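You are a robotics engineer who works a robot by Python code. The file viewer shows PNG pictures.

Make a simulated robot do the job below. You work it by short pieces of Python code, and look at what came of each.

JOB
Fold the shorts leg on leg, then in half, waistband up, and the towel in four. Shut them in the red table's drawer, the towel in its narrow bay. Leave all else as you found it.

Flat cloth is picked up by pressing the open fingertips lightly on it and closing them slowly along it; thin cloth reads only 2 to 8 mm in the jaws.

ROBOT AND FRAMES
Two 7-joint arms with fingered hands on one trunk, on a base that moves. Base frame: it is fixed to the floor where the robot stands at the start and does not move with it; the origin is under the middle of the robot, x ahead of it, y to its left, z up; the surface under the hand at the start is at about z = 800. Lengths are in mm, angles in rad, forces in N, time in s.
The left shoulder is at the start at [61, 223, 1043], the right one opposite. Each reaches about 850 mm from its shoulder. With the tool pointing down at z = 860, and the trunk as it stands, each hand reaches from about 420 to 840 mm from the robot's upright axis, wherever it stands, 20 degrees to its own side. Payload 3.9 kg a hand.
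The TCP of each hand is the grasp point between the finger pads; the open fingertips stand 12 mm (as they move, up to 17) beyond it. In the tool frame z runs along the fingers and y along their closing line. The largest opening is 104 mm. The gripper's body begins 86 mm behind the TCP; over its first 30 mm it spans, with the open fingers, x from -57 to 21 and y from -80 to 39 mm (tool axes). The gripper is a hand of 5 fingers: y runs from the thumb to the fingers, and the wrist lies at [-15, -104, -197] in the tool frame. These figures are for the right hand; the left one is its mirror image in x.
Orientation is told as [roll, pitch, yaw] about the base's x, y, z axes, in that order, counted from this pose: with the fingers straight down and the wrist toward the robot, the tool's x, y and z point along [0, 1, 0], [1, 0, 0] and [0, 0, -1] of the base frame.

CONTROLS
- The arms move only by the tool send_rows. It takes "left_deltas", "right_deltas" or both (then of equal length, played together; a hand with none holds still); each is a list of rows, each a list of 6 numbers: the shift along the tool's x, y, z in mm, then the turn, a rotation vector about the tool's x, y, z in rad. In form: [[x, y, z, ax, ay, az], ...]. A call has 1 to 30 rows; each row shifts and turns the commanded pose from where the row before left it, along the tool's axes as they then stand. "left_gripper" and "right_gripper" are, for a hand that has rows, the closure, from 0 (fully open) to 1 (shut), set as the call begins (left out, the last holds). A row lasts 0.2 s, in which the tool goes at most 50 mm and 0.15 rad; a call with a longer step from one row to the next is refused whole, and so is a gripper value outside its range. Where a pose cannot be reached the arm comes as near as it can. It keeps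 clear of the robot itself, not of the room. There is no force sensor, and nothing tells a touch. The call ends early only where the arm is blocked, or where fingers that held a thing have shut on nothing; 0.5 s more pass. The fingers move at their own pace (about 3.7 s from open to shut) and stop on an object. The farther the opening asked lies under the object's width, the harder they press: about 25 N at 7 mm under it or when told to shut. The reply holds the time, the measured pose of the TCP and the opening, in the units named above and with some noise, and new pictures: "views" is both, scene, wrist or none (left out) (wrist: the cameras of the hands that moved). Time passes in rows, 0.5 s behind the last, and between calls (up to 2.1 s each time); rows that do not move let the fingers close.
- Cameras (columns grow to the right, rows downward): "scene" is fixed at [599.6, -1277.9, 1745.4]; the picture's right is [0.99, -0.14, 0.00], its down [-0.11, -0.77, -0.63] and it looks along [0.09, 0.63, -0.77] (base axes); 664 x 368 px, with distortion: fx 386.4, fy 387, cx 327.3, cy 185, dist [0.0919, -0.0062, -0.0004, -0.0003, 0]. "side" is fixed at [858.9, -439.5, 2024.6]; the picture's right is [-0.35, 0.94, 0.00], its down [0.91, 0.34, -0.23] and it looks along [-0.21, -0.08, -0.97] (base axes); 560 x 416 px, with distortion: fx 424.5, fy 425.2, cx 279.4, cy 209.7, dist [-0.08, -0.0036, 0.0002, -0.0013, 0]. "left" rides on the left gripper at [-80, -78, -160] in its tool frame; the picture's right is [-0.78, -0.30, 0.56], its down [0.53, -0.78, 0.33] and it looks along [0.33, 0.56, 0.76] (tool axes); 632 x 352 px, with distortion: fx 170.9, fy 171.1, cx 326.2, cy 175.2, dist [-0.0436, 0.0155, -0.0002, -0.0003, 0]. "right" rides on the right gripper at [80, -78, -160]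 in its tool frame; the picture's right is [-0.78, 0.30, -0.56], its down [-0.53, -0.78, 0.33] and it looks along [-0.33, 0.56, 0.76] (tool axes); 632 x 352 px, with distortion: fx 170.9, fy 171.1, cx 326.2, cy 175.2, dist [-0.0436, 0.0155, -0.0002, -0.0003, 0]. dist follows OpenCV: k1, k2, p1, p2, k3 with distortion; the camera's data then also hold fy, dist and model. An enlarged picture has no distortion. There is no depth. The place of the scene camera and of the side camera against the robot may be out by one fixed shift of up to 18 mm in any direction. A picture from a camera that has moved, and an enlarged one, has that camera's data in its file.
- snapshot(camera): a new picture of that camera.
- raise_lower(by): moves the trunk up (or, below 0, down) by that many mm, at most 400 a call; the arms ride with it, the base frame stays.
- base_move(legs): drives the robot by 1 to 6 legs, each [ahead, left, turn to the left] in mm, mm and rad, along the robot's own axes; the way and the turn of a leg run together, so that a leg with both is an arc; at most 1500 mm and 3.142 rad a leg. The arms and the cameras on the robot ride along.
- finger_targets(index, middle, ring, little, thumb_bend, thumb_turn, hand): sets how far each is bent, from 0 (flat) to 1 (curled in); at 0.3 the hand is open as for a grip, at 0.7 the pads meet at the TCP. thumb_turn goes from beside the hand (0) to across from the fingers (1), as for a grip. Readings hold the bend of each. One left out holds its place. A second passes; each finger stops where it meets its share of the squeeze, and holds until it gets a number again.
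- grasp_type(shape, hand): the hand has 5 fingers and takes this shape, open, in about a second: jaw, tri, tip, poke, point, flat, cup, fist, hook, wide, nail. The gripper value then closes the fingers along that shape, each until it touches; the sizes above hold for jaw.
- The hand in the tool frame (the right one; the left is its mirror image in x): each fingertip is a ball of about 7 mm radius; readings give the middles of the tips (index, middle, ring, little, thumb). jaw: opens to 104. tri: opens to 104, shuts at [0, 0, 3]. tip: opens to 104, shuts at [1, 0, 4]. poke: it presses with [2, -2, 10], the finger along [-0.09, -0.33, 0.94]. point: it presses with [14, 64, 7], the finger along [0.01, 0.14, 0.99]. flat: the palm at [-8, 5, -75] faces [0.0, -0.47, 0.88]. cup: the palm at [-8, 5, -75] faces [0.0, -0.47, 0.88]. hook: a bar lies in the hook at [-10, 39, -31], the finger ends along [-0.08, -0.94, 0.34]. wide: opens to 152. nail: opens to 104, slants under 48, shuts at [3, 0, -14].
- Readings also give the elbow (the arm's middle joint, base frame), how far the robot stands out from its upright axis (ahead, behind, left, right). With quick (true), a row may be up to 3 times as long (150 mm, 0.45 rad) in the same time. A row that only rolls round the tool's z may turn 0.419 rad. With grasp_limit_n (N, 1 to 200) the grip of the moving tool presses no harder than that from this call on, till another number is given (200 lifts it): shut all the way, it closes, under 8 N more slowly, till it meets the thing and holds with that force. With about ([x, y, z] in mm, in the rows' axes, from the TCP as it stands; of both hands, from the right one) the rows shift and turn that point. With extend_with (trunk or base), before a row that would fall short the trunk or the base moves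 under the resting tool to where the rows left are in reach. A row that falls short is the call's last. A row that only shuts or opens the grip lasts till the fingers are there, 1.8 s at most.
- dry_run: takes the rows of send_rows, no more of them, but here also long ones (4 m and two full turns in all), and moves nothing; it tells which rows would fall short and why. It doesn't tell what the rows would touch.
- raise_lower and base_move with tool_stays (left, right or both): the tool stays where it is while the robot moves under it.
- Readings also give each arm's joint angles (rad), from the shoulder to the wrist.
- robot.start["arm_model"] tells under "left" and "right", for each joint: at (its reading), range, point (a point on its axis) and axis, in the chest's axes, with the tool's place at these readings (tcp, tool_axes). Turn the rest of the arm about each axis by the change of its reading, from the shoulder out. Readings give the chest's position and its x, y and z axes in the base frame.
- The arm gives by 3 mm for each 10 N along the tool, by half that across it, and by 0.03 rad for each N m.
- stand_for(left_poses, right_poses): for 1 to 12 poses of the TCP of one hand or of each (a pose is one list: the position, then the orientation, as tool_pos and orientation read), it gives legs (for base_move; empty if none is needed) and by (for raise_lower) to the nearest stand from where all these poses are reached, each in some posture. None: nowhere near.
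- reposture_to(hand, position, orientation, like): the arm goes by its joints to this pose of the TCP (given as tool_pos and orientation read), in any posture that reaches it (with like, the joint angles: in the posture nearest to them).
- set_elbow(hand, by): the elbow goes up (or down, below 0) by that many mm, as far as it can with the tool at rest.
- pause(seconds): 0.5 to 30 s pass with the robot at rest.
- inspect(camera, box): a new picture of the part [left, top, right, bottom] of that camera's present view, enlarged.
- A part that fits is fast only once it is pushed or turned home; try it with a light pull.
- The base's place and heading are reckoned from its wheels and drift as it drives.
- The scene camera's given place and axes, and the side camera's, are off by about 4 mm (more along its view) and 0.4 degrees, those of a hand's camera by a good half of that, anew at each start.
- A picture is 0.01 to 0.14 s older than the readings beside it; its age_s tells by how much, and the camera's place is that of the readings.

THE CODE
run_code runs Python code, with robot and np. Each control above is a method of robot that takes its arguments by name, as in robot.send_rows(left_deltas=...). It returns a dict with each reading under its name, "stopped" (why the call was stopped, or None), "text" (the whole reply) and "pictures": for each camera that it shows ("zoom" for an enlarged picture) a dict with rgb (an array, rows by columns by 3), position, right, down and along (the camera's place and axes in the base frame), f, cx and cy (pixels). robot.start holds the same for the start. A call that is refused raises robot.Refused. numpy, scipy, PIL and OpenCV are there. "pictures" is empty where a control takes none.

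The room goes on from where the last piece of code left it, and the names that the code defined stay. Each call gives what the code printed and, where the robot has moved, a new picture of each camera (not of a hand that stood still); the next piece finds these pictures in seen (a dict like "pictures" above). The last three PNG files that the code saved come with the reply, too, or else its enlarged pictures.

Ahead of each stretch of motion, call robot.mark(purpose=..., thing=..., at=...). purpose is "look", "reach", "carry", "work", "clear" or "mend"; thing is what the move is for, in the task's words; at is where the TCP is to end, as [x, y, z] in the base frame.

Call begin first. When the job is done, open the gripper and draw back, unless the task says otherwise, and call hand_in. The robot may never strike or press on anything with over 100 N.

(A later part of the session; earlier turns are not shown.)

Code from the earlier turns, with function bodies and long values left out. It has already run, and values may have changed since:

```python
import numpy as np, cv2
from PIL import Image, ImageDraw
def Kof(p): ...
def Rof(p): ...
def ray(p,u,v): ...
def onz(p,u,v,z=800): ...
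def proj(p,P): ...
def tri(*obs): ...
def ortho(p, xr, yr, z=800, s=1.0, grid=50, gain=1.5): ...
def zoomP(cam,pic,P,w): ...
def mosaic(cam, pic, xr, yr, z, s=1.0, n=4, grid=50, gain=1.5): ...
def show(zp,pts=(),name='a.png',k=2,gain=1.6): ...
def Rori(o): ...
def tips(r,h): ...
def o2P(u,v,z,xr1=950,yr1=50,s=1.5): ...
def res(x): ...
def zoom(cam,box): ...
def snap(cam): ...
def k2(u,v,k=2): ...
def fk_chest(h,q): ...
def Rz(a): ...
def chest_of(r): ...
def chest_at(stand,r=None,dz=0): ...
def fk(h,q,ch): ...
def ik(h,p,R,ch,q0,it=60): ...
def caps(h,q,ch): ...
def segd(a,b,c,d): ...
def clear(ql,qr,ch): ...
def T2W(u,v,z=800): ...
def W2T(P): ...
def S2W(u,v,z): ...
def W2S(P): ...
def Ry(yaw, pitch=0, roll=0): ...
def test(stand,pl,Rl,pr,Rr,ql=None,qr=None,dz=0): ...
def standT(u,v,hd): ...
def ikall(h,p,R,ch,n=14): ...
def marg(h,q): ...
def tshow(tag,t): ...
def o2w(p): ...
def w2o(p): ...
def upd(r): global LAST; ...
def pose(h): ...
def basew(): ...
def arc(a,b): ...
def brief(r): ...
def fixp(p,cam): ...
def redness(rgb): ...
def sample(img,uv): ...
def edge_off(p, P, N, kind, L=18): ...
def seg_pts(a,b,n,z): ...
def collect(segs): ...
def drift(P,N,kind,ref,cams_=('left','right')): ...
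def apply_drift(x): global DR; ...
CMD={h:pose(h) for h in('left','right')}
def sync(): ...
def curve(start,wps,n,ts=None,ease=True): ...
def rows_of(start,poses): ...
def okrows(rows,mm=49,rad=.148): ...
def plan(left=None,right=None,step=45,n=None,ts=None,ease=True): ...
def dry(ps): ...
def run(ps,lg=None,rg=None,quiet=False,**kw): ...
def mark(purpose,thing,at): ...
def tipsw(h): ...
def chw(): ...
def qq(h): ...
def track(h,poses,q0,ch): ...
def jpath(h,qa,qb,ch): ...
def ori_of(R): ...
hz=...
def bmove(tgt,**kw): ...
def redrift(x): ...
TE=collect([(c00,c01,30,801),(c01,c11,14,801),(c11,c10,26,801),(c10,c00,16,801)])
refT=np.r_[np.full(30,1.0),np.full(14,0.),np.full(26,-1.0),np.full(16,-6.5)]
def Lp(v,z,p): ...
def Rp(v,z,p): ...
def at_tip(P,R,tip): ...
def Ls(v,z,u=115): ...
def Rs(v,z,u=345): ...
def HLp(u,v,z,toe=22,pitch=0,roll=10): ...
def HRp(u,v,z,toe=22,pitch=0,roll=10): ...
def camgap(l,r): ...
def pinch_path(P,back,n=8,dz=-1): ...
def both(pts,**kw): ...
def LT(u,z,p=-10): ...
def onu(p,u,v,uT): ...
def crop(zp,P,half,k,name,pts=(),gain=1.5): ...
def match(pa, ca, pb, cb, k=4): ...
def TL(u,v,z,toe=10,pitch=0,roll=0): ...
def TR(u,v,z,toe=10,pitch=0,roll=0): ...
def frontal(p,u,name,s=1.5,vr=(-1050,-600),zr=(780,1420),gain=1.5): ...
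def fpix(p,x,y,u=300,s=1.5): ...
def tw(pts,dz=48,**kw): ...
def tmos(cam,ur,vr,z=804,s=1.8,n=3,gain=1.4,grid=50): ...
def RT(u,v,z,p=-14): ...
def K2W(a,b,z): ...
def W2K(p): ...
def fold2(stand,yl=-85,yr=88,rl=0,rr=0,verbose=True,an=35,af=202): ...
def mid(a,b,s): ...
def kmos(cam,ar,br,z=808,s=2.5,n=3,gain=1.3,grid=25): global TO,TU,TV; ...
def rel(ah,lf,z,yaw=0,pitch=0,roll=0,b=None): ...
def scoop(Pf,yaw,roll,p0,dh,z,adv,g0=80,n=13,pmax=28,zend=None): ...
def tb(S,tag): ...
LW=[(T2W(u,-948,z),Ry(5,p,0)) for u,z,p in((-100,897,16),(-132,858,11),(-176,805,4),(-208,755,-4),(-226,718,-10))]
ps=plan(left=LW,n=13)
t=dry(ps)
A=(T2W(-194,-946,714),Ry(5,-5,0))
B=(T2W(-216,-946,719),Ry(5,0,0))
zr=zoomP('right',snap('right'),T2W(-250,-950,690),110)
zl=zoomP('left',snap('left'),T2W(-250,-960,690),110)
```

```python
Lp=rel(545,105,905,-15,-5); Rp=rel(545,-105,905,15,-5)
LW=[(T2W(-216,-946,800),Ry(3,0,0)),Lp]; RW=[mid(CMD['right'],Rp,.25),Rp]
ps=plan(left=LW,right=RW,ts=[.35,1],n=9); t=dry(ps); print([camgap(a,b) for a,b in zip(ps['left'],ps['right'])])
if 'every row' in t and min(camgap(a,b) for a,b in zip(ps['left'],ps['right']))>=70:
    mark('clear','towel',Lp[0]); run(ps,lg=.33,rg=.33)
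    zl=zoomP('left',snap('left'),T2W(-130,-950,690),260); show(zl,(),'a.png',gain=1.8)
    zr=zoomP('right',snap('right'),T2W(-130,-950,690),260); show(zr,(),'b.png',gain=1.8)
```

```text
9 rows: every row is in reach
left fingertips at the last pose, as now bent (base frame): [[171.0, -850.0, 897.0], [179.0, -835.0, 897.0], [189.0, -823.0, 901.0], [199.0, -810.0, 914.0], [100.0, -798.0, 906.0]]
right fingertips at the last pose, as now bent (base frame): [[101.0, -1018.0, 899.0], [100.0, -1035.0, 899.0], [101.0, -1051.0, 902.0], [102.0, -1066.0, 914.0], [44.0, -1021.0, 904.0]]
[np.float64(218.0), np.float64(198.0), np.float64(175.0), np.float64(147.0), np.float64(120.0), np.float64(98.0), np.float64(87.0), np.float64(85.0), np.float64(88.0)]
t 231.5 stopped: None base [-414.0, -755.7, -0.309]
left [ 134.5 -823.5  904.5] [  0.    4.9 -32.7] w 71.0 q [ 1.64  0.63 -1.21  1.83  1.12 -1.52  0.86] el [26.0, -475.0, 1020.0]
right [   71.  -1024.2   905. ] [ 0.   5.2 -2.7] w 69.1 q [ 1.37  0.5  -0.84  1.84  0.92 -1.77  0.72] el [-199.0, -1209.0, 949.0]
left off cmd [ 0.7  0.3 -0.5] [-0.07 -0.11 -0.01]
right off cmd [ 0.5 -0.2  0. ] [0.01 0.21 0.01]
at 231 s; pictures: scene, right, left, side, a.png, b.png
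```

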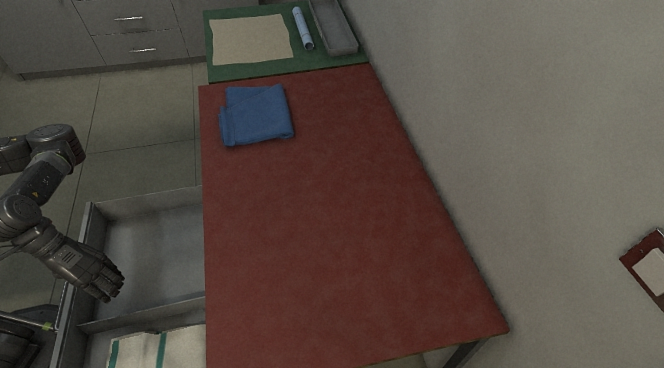

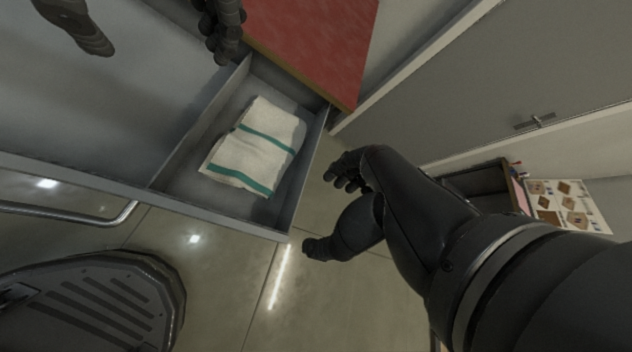

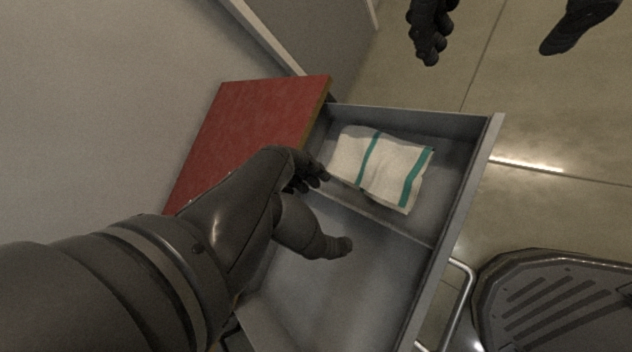

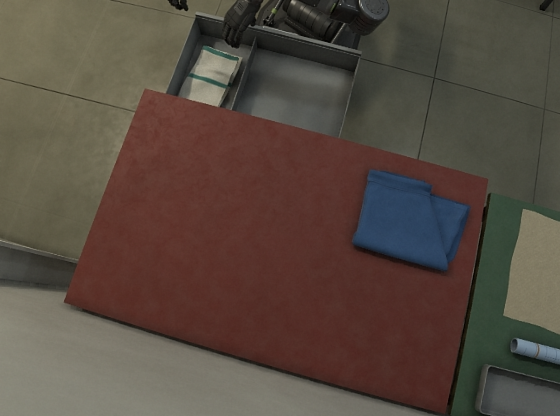

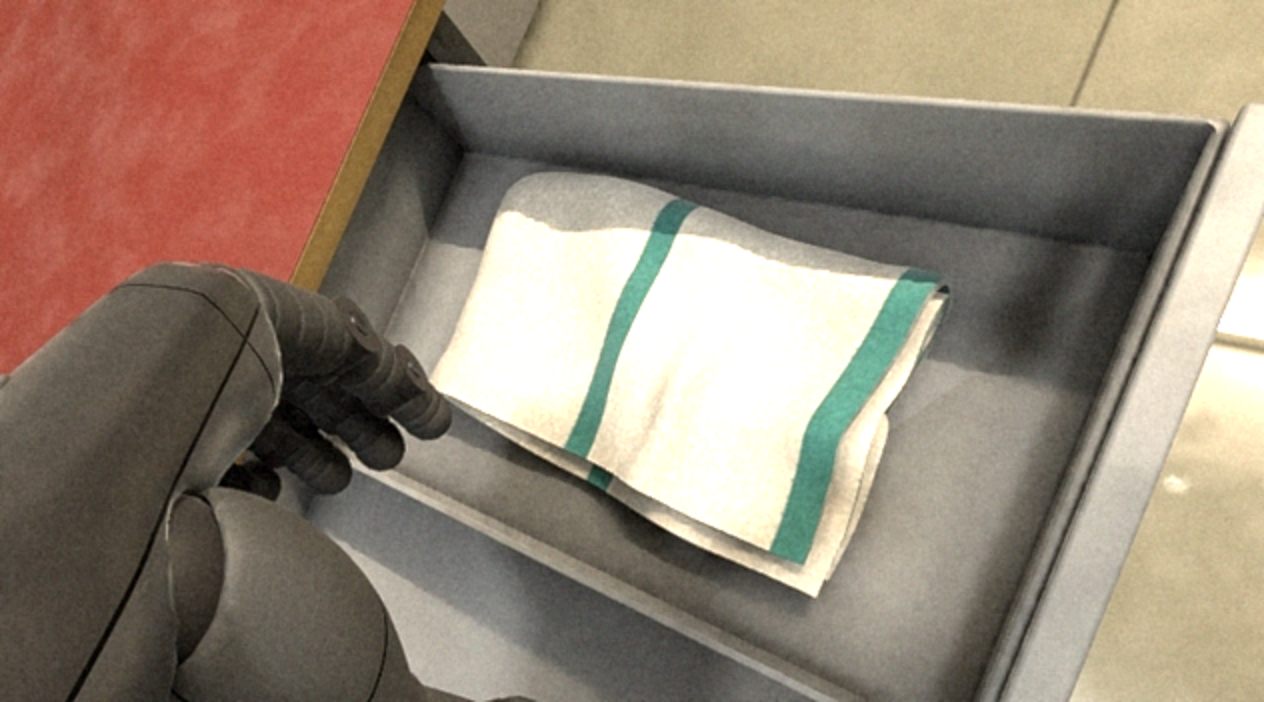

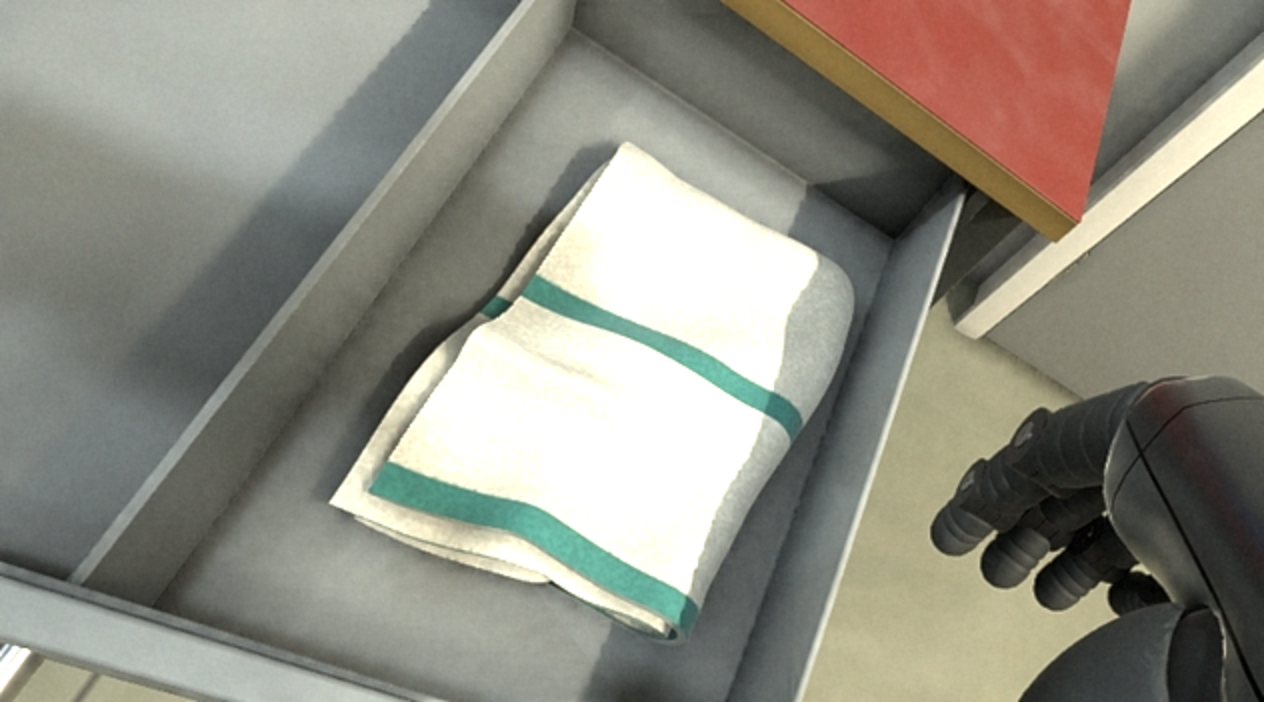

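```python
zs=zoomP('side',snap('side'),T2W(-150,-930,690),95); show(zs,(),'a.png',gain=1.4)
zl=zoomP('left',snap('left'),T2W(-190,-900,685),110); show(zl,(),'b.png',gain=1.4)
zr=zoomP('right',snap('right'),T2W(-210,-920,685),110); show(zr,(),'c.png',gain=1.3)
```

```text
at 231 s; pictures: a.png, b.png, c.png
```

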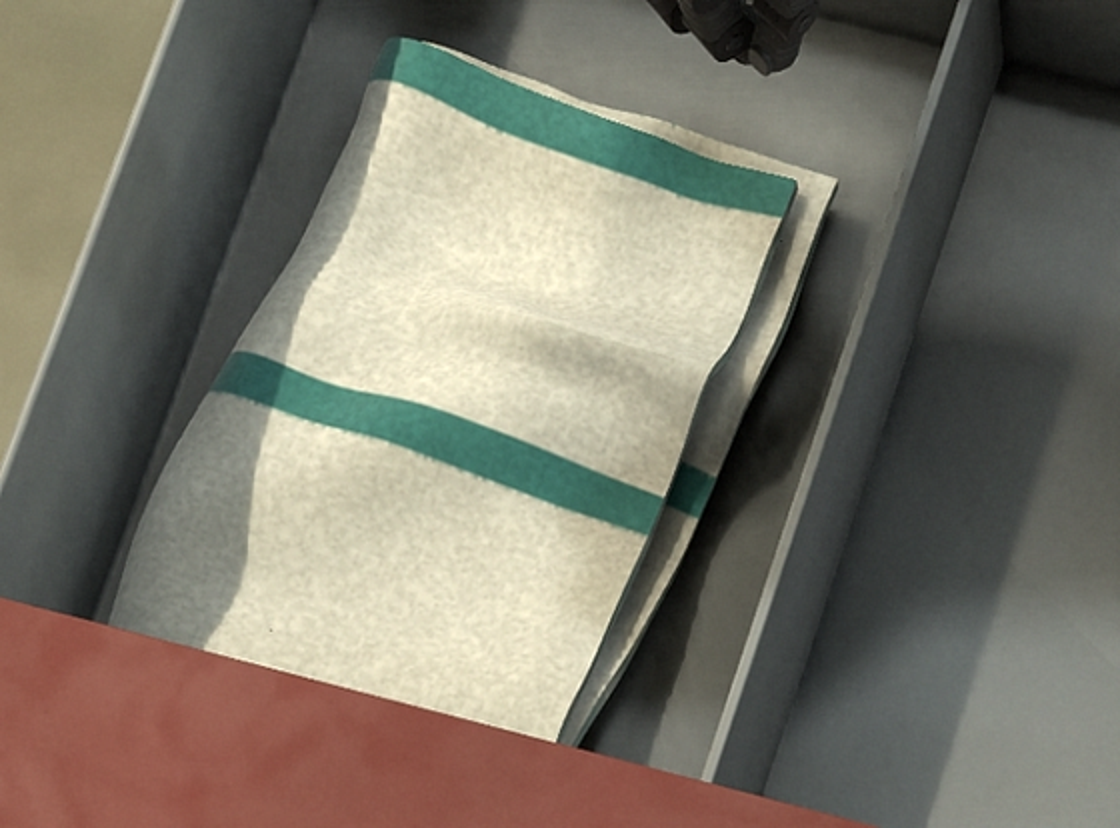

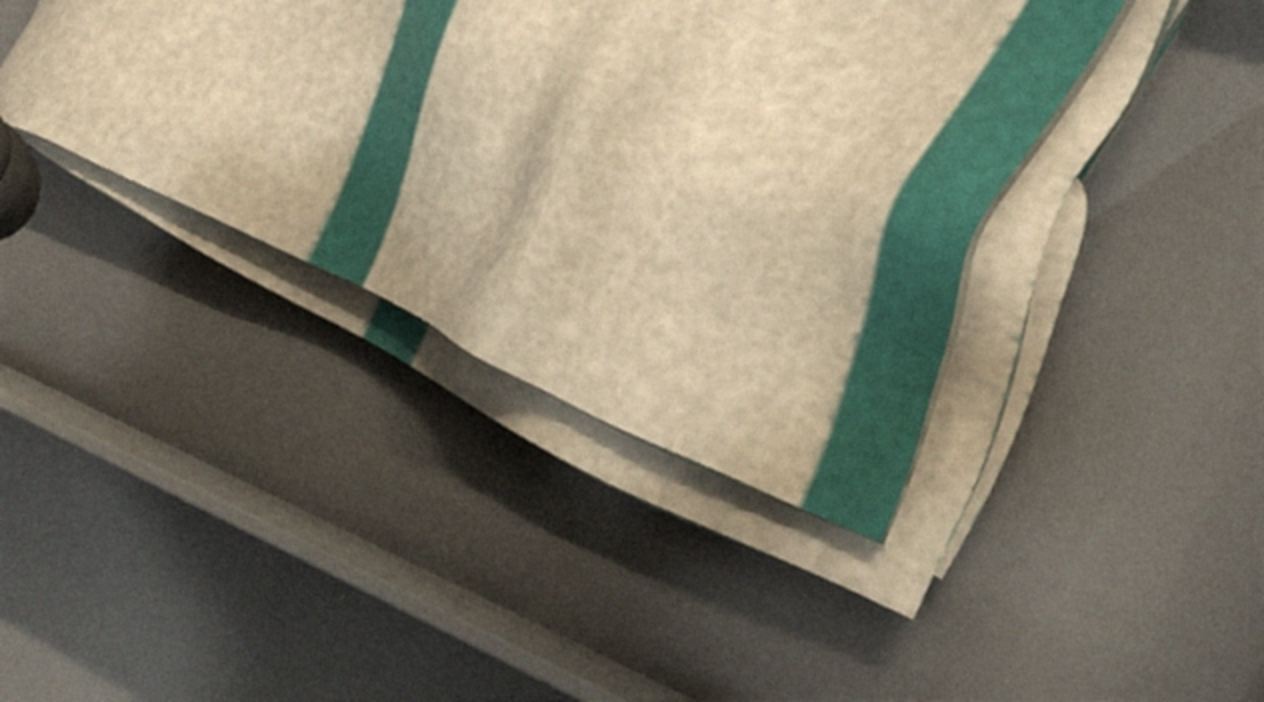

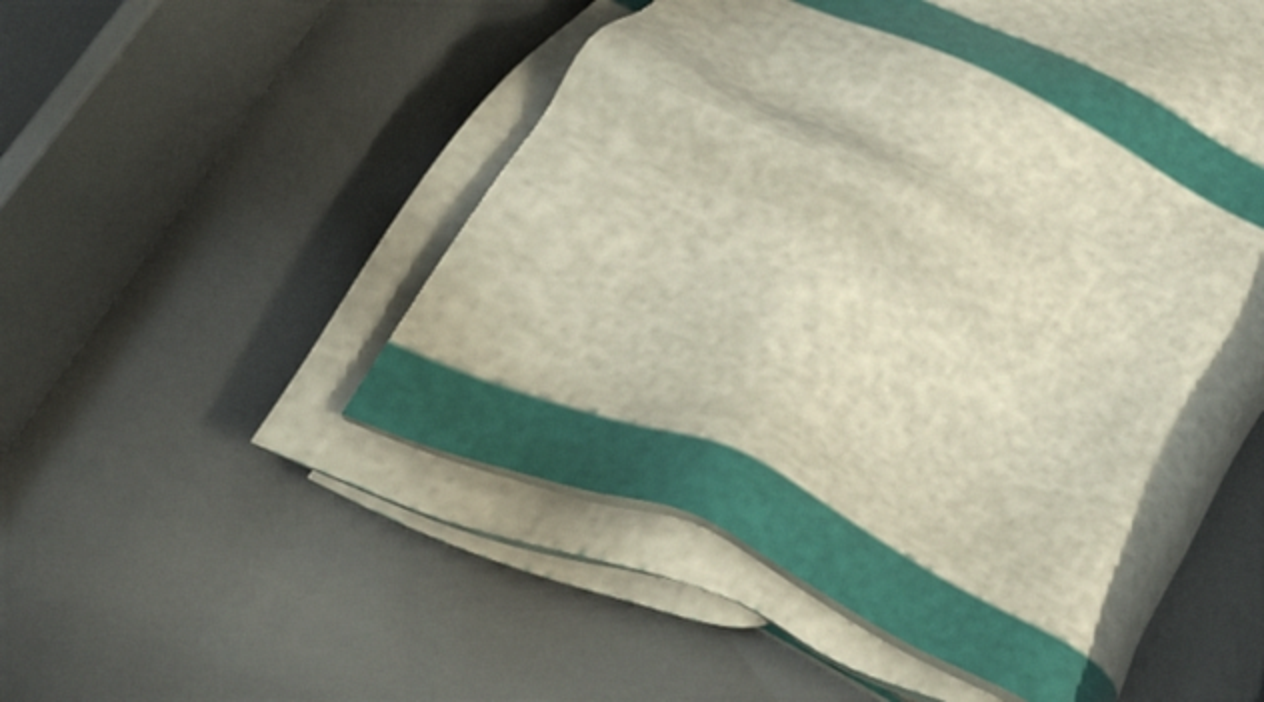

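```python
Rpat=Ry(-17,-15,0); Ppat=T2W(-214,-903,713)
ps=plan(left=[(Ppat+[0,4,70],Ry(-20,-13,0)),(Ppat,Rpat)],n=9); t=dry(ps)
if 'every row' in t:
    mark('work','towel',Ppat); run(ps); print([W2T(p) for p in tipsw('left')])
    zs=zoomP('side',snap('side'),T2W(-150,-930,690),95); show(zs,(),'a.png',gain=1.4)
    zl=zoomP('left',snap('left'),T2W(-230,-920,685),200); show(zl,(),'b.png',gain=1.6)
    zr=zoomP('right',snap('right'),T2W(-210,-920,685),110); show(zr,(),'c.png',gain=1.5)
```

```text
9 rows: every row is in reach
left fingertips at the last pose, as now bent (base frame): [[173.0, -896.0, 697.0], [178.0, -880.0, 698.0], [184.0, -865.0, 702.0], [191.0, -852.0, 714.0], [97.0, -867.0, 721.0]]
t 233.7 stopped: None base [-414.0, -755.7, -0.309]
left [ 134.4 -882.2  712.6] [ -0.1  14.9 -17.1] w 71.0 q [ 1.39  0.37 -1.4   1.49  0.89 -1.4   1.13] el [21.0, -555.0, 937.0]
right [   70.8 -1024.6   905.1] [ 0.   5.2 -2.6] w 69.1 q [ 1.37  0.5  -0.84  1.84  0.92 -1.77  0.72] el [-199.0, -1209.0, 949.0]
left off cmd [ 0.9 -0.9 -0.4] [-0.14 -0.07  0.09]
[array([-179.28, -923.29,  697.57]), array([-172.46, -909.11,  697.16]), array([-165.45, -894.46,  701.82]), array([-156.94, -880.94,  713.66]), array([-252.71, -888.11,  720.83])]
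at 234 s; pictures: scene, left, side, a.png, b.png, c.png
```

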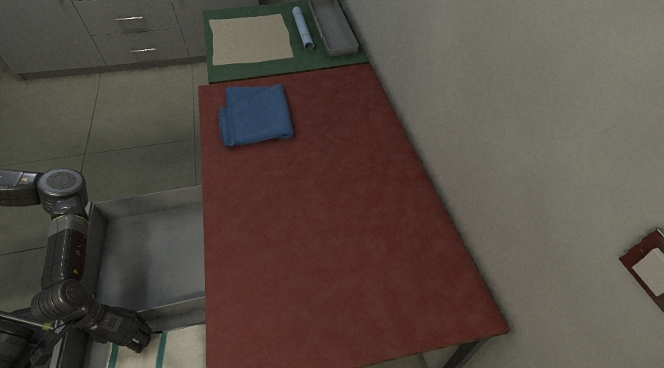

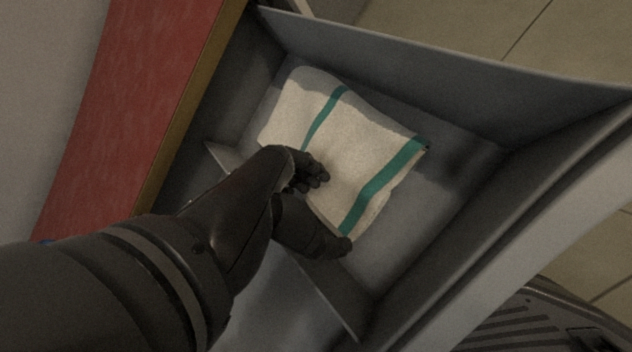

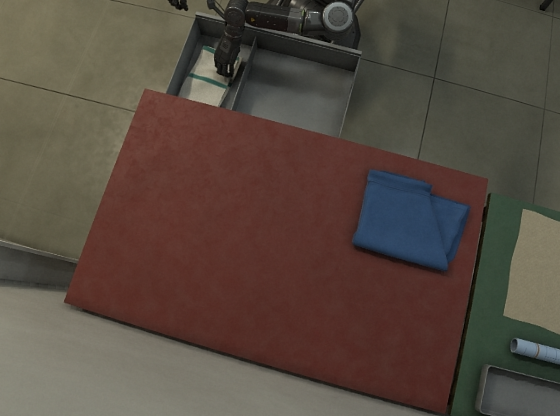

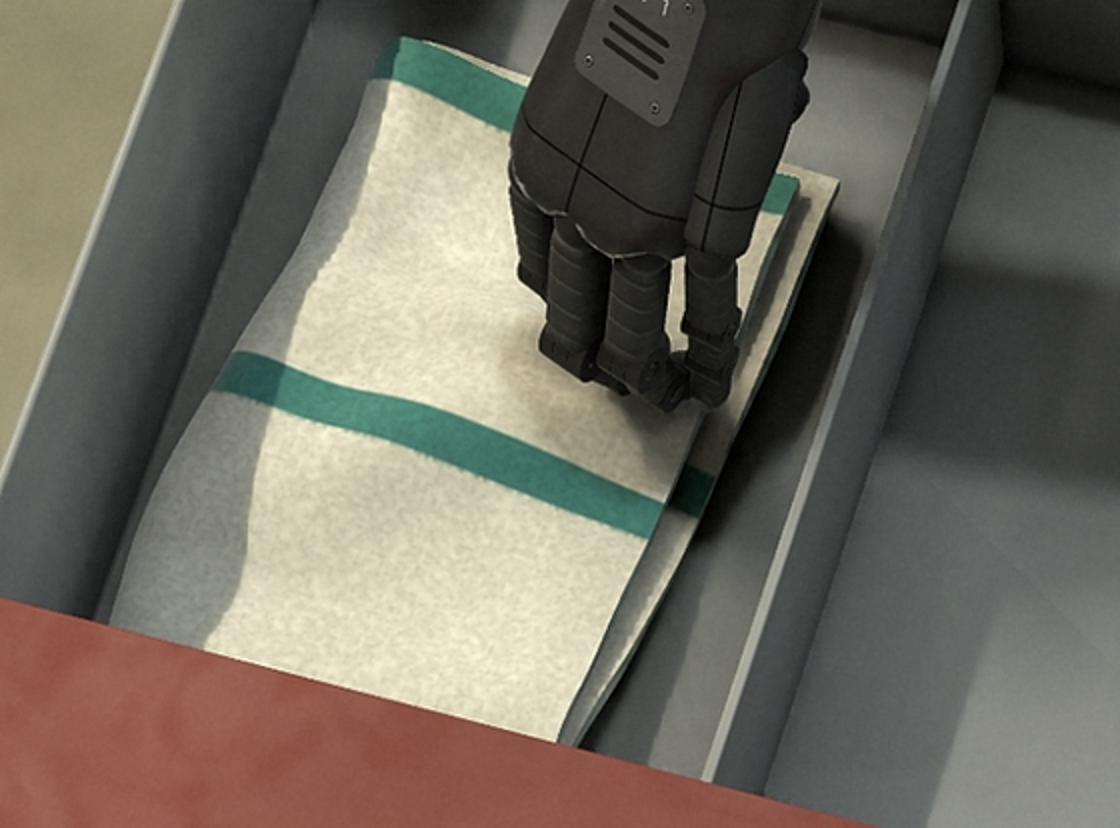

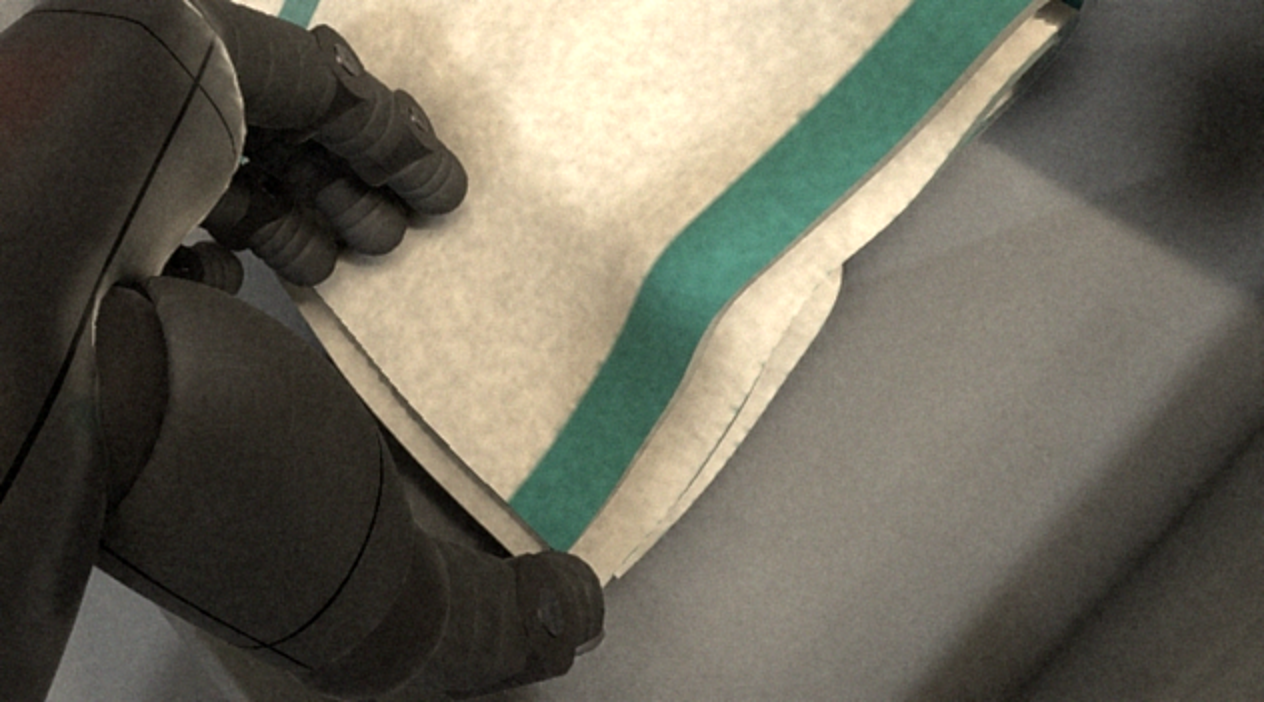

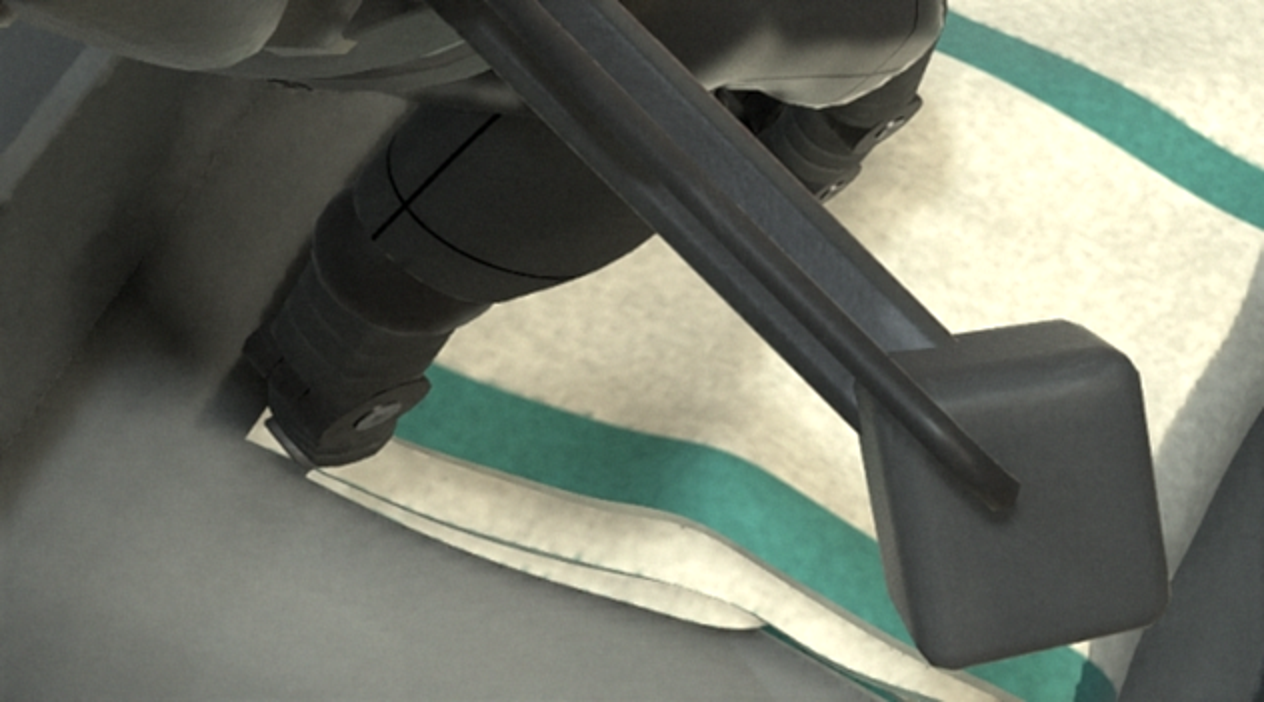

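```python
def bmoves(tgts):
    b0=basew(); legs=[]; b=b0
    for t_ in tgts: legs.append(arc(b,t_)); b=t_
    r=upd(robot.base_move(legs=legs)); sync(); brief(r); b1=basew(); print('base T',W2T([b1[0],b1[1],0]),np.degrees(b1[2])); return r
ps=plan(left=[(Ppat+[0,4,85],Ry(-21,-12,0)),Lp],n=6); t=dry(ps)
if 'every row' in t:
    mark('clear','towel',Lp[0]); run(ps,quiet=True)
    zl=zoomP('left',snap('left'),T2W(-130,-950,690),200); show(zl,(),'a.png',gain=1.4)
    mark('reach','shorts',T2W(260,-110,905))
    r=bmoves([standT(-610,-330,5),standT(-290,-215,5)])
    CEN=tuple(T2W(250,-215,0)[:2]); dx=drift(TE[0],TE[1],'any',refT)
```

```text
6 rows: every row is in reach
left fingertips at the last pose, as now bent (base frame): [[170.0, -848.0, 896.0], [178.0, -835.0, 897.0], [187.0, -822.0, 901.0], [196.0, -810.0, 913.0], [101.0, -799.0, 905.0]]
t 240.4 stopped: None base [-1.0, -198.9, 0.087]
left [528.7 -49.7 903.4] [  0.    5.  -10.1] w 68.9 q [ 1.62  0.62 -1.2   1.83  1.11 -1.53  0.86] el [298.0, 228.0, 1017.0]
right [ 546.1 -259.3  904. ] [ 0.   5.1 19.7] w 69.1 q [ 1.37  0.5  -0.85  1.84  0.92 -1.76  0.72] el [369.0, -536.0, 949.0]
base T [-293.56 -213.83    0.  ] 5.122276122414144
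left 15 [-3.  -3.2 -0.8 -2.2 -3.  -3.6 -1.6 -2.4 -2.8 -3.5 -0.1  7.2 -3.4 -1.9 -1.8]
right 26 [-5.1 -1.1 -0.4 -1.9 -0.8 -1.2 -1.5 -2.9 -1.4 -3.  -2.7 -2.5 -3.7 -2.8 -3.4 -5.3 -1.2 -1.7 -2.3 -0.9 -2.3 14.  -1.9 -1.9 -2.9 -1.2]
shift at (np.float64(535.7871592136829), np.float64(-155.39292440281076)) [-2.7  -2.22] turn deg 0.2029874749387356 rms 2.3615880222122145
at 240 s; pictures: scene, right, left, side, a.png
```

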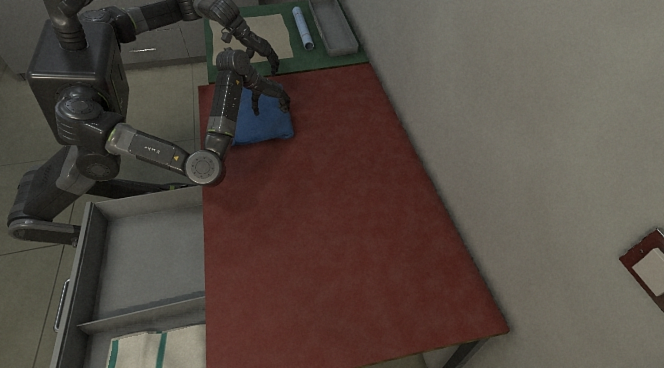

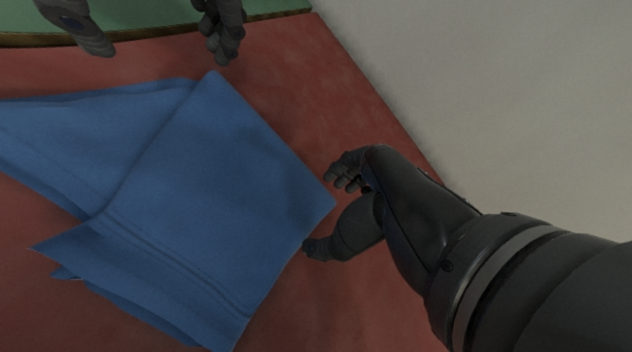

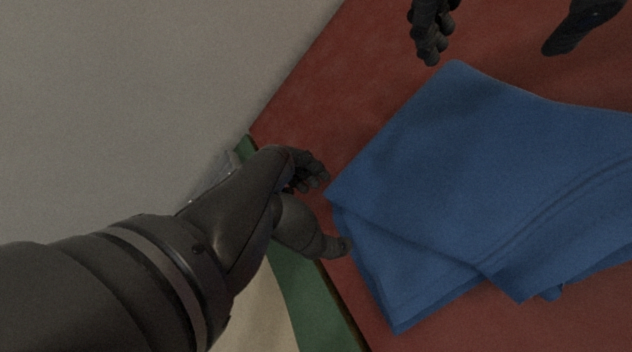

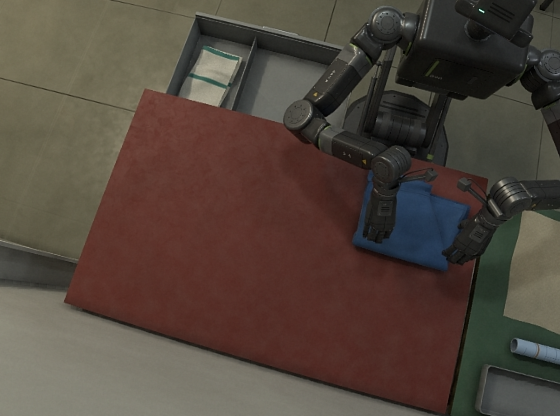

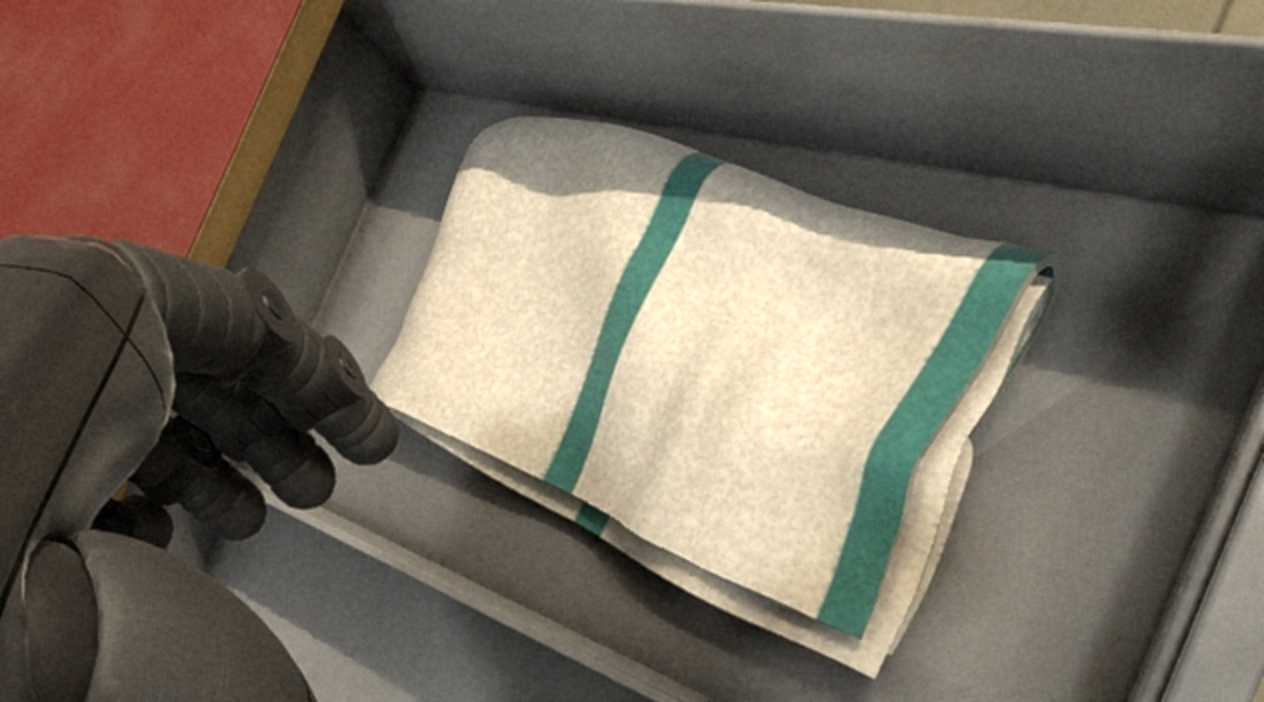

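```python
apply_drift(dx); sync()
print(W2T(pose('left')[0]),W2T(pose('right')[0]))
a=tmos('left',(30,370),(-400,-10),z=820,s=1.7,gain=1.9); b=tmos('right',(30,370),(-400,-10),z=820,s=1.7,gain=1.7)
I=Image.new('RGB',(a.width*2,a.height)); I.paste(a,(0,0)); I.paste(b,(a.width,0)); I.save('a.png')
zs=zoomP('scene',snap('scene'),T2W(220,-330,815),111); show(zs,[T2W(u,-365,z) for u in(213,263,313) for z in(801,826)],'b.png',gain=2.2)
zd=zoomP('side',snap('side'),T2W(280,-220,815),125); show(zd,[T2W(313,v,z) for v in(-78,-220,-363) for z in(801,826)],'c.png',gain=2)
```

```text
[ 248.92 -111.08  903.4 ] [ 248.74 -321.36  904.  ]
at 240 s; pictures: a.png, b.png, c.png
```

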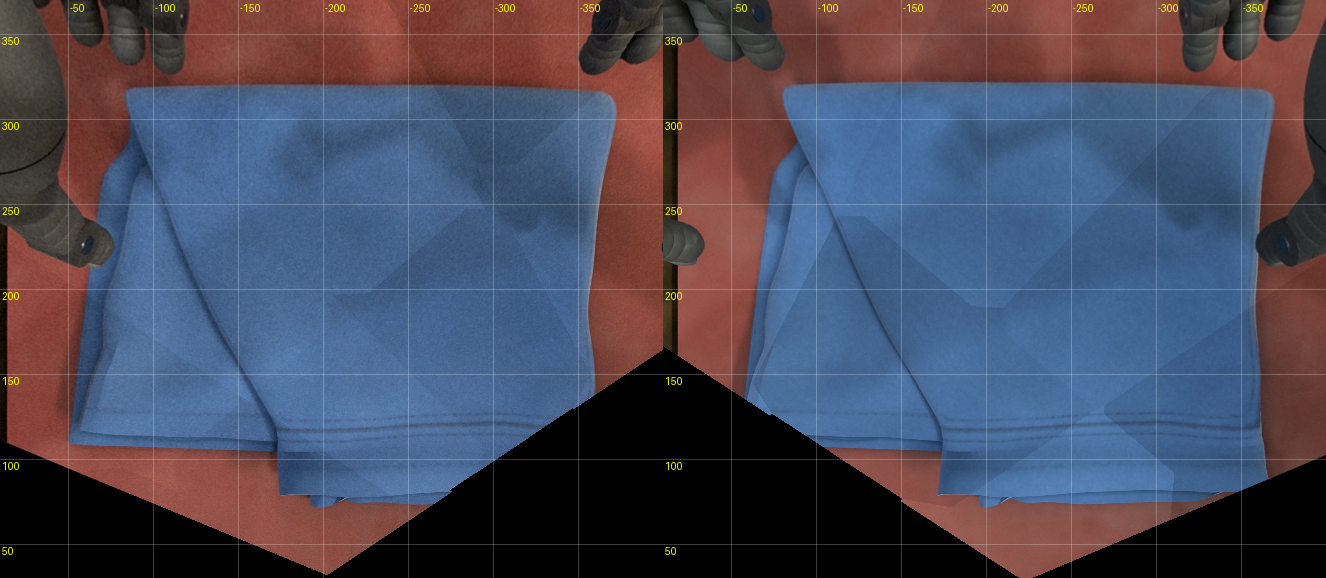

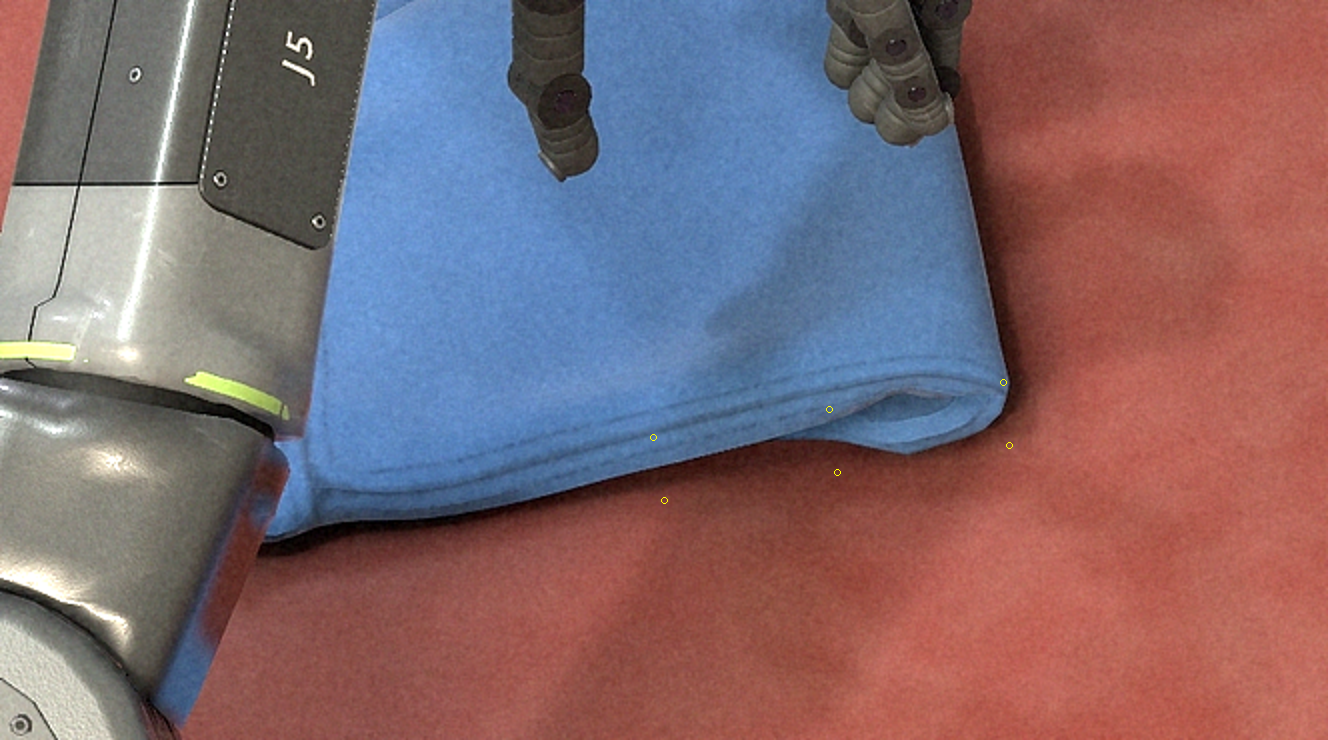

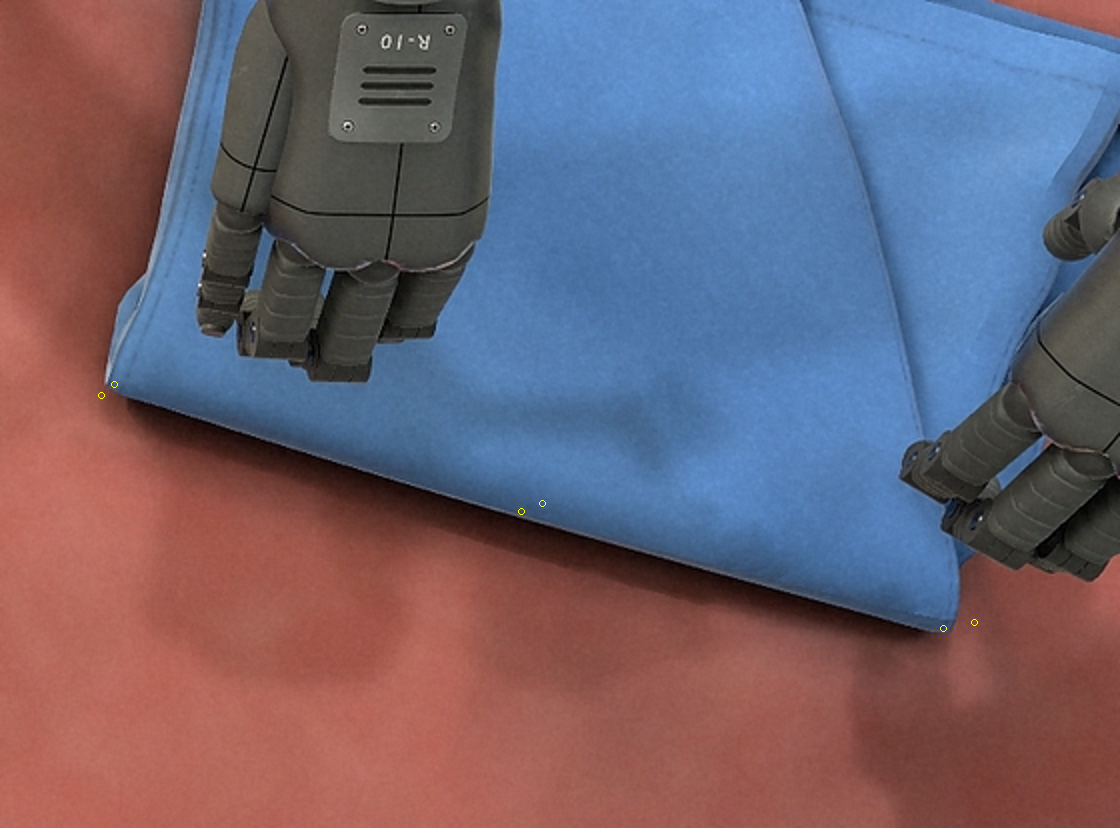

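```python
vL,vR=-139,-318
def SH(u,z,p,roll=10,dv=0,toe=14): return TL(u,vL+dv,z,toe,p,roll),TR(u,vR+dv,z,toe,p,roll)
L,Rr=SH(293,822.5,-16); L0,R0=SH(293,860,-14)
for nm,(p,R),sg in(('L',L,-1),('R',Rr,1)):
    print(nm,[W2T(p+R@np.array([sg*x,y,z])).round(0) for x,y,z in((6,42,4),(-11,42,3.5),(-28,42,0),(0,-42,3))])
ps=plan(left=[L0,L],right=[R0,Rr],n=7)
sc=[]
for i in range(14):
    g=max(24,84-5.6*(i+1.3)); p=-min(30,max(16,np.degrees(np.arcsin(min(1,21/g))))); s=min(1,(i+1)/12)
    sc.append(SH(293-20*s,822.5-2*s,p))
full={'left':ps['left']+[a for a,b in sc],'right':ps['right']+[b for a,b in sc]}
t=dry(full); print([int(camgap(a,b)) for a,b in zip(full['left'],full['right'])])
if 'every row' in t:
    mark('reach','shorts',Rr[0]); run(ps,lg=.33,rg=.33)
    print([W2T(p).round(0) for p in tipsw('left')],[W2T(p).round(0) for p in tipsw('right')])
    zl=hz('left',170,'a.png',gain=2.2); zr=hz('right',170,'b.png',gain=2)
    zs=zoomP('scene',snap('scene'),T2W(260,-300,815),111); show(zs,(),'c.png',gain=2.2)
```

```text
L [array([ 330., -155.,  808.]), array([ 333., -138.,  806.]), array([ 338., -122.,  806.]), array([ 253., -130.,  831.])]
R [array([ 330., -302.,  808.]), array([ 333., -319.,  806.]), array([ 338., -335.,  806.]), array([ 253., -327.,  831.])]
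21 rows: every row is in reach
left fingertips at the last pose, as now bent (base frame): [[593.0, -87.0, 798.0], [594.0, -70.0, 795.0], [598.0, -54.0, 796.0], [605.0, -38.0, 804.0], [521.0, -69.0, 840.0]]
right fingertips at the last pose, as now bent (base frame): [[605.0, -237.0, 797.0], [609.0, -253.0, 795.0], [616.0, -268.0, 795.0], [627.0, -282.0, 804.0], [538.0, -266.0, 840.0]]
[86, 85, 86, 92, 96, 94, 93, 93, 92, 89, 86, 83, 78, 73, 71, 71, 71, 71, 71, 71, 71]
t 242.2 stopped: None base [-0.9, -198.9, 0.087]
left [571.3 -76.  824.6] [-10.   15.6  -9.3] w 68.6 q [ 1.49  0.47 -1.19  1.44  1.19 -1.4   0.73] el [319.0, 185.0, 977.0]
right [ 587.6 -254.8  824.9] [ 9.7 15.6 18.5] w 68.6 q [ 1.28  0.42 -0.83  1.48  0.97 -1.61  0.6 ] el [367.0, -512.0, 920.0]
left off cmd [-0.7 -0.1  2.1] [-0.09 -0.41  0.07]
right off cmd [-0.  -0.5  2.4] [-0.15 -0.49 -0.07]
[array([ 329., -154.,  810.]), array([ 332., -138.,  808.]), array([ 337., -123.,  809.]), array([ 343., -106.,  818.]), array([ 251., -129.,  833.])] [array([ 329., -303.,  811.]), array([ 332., -320.,  809.]), array([ 337., -335.,  810.]), array([ 346., -351.,  819.]), array([ 251., -327.,  833.])]
at 242 s; pictures: scene, right, left, side, a.png, b.png, c.png
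```

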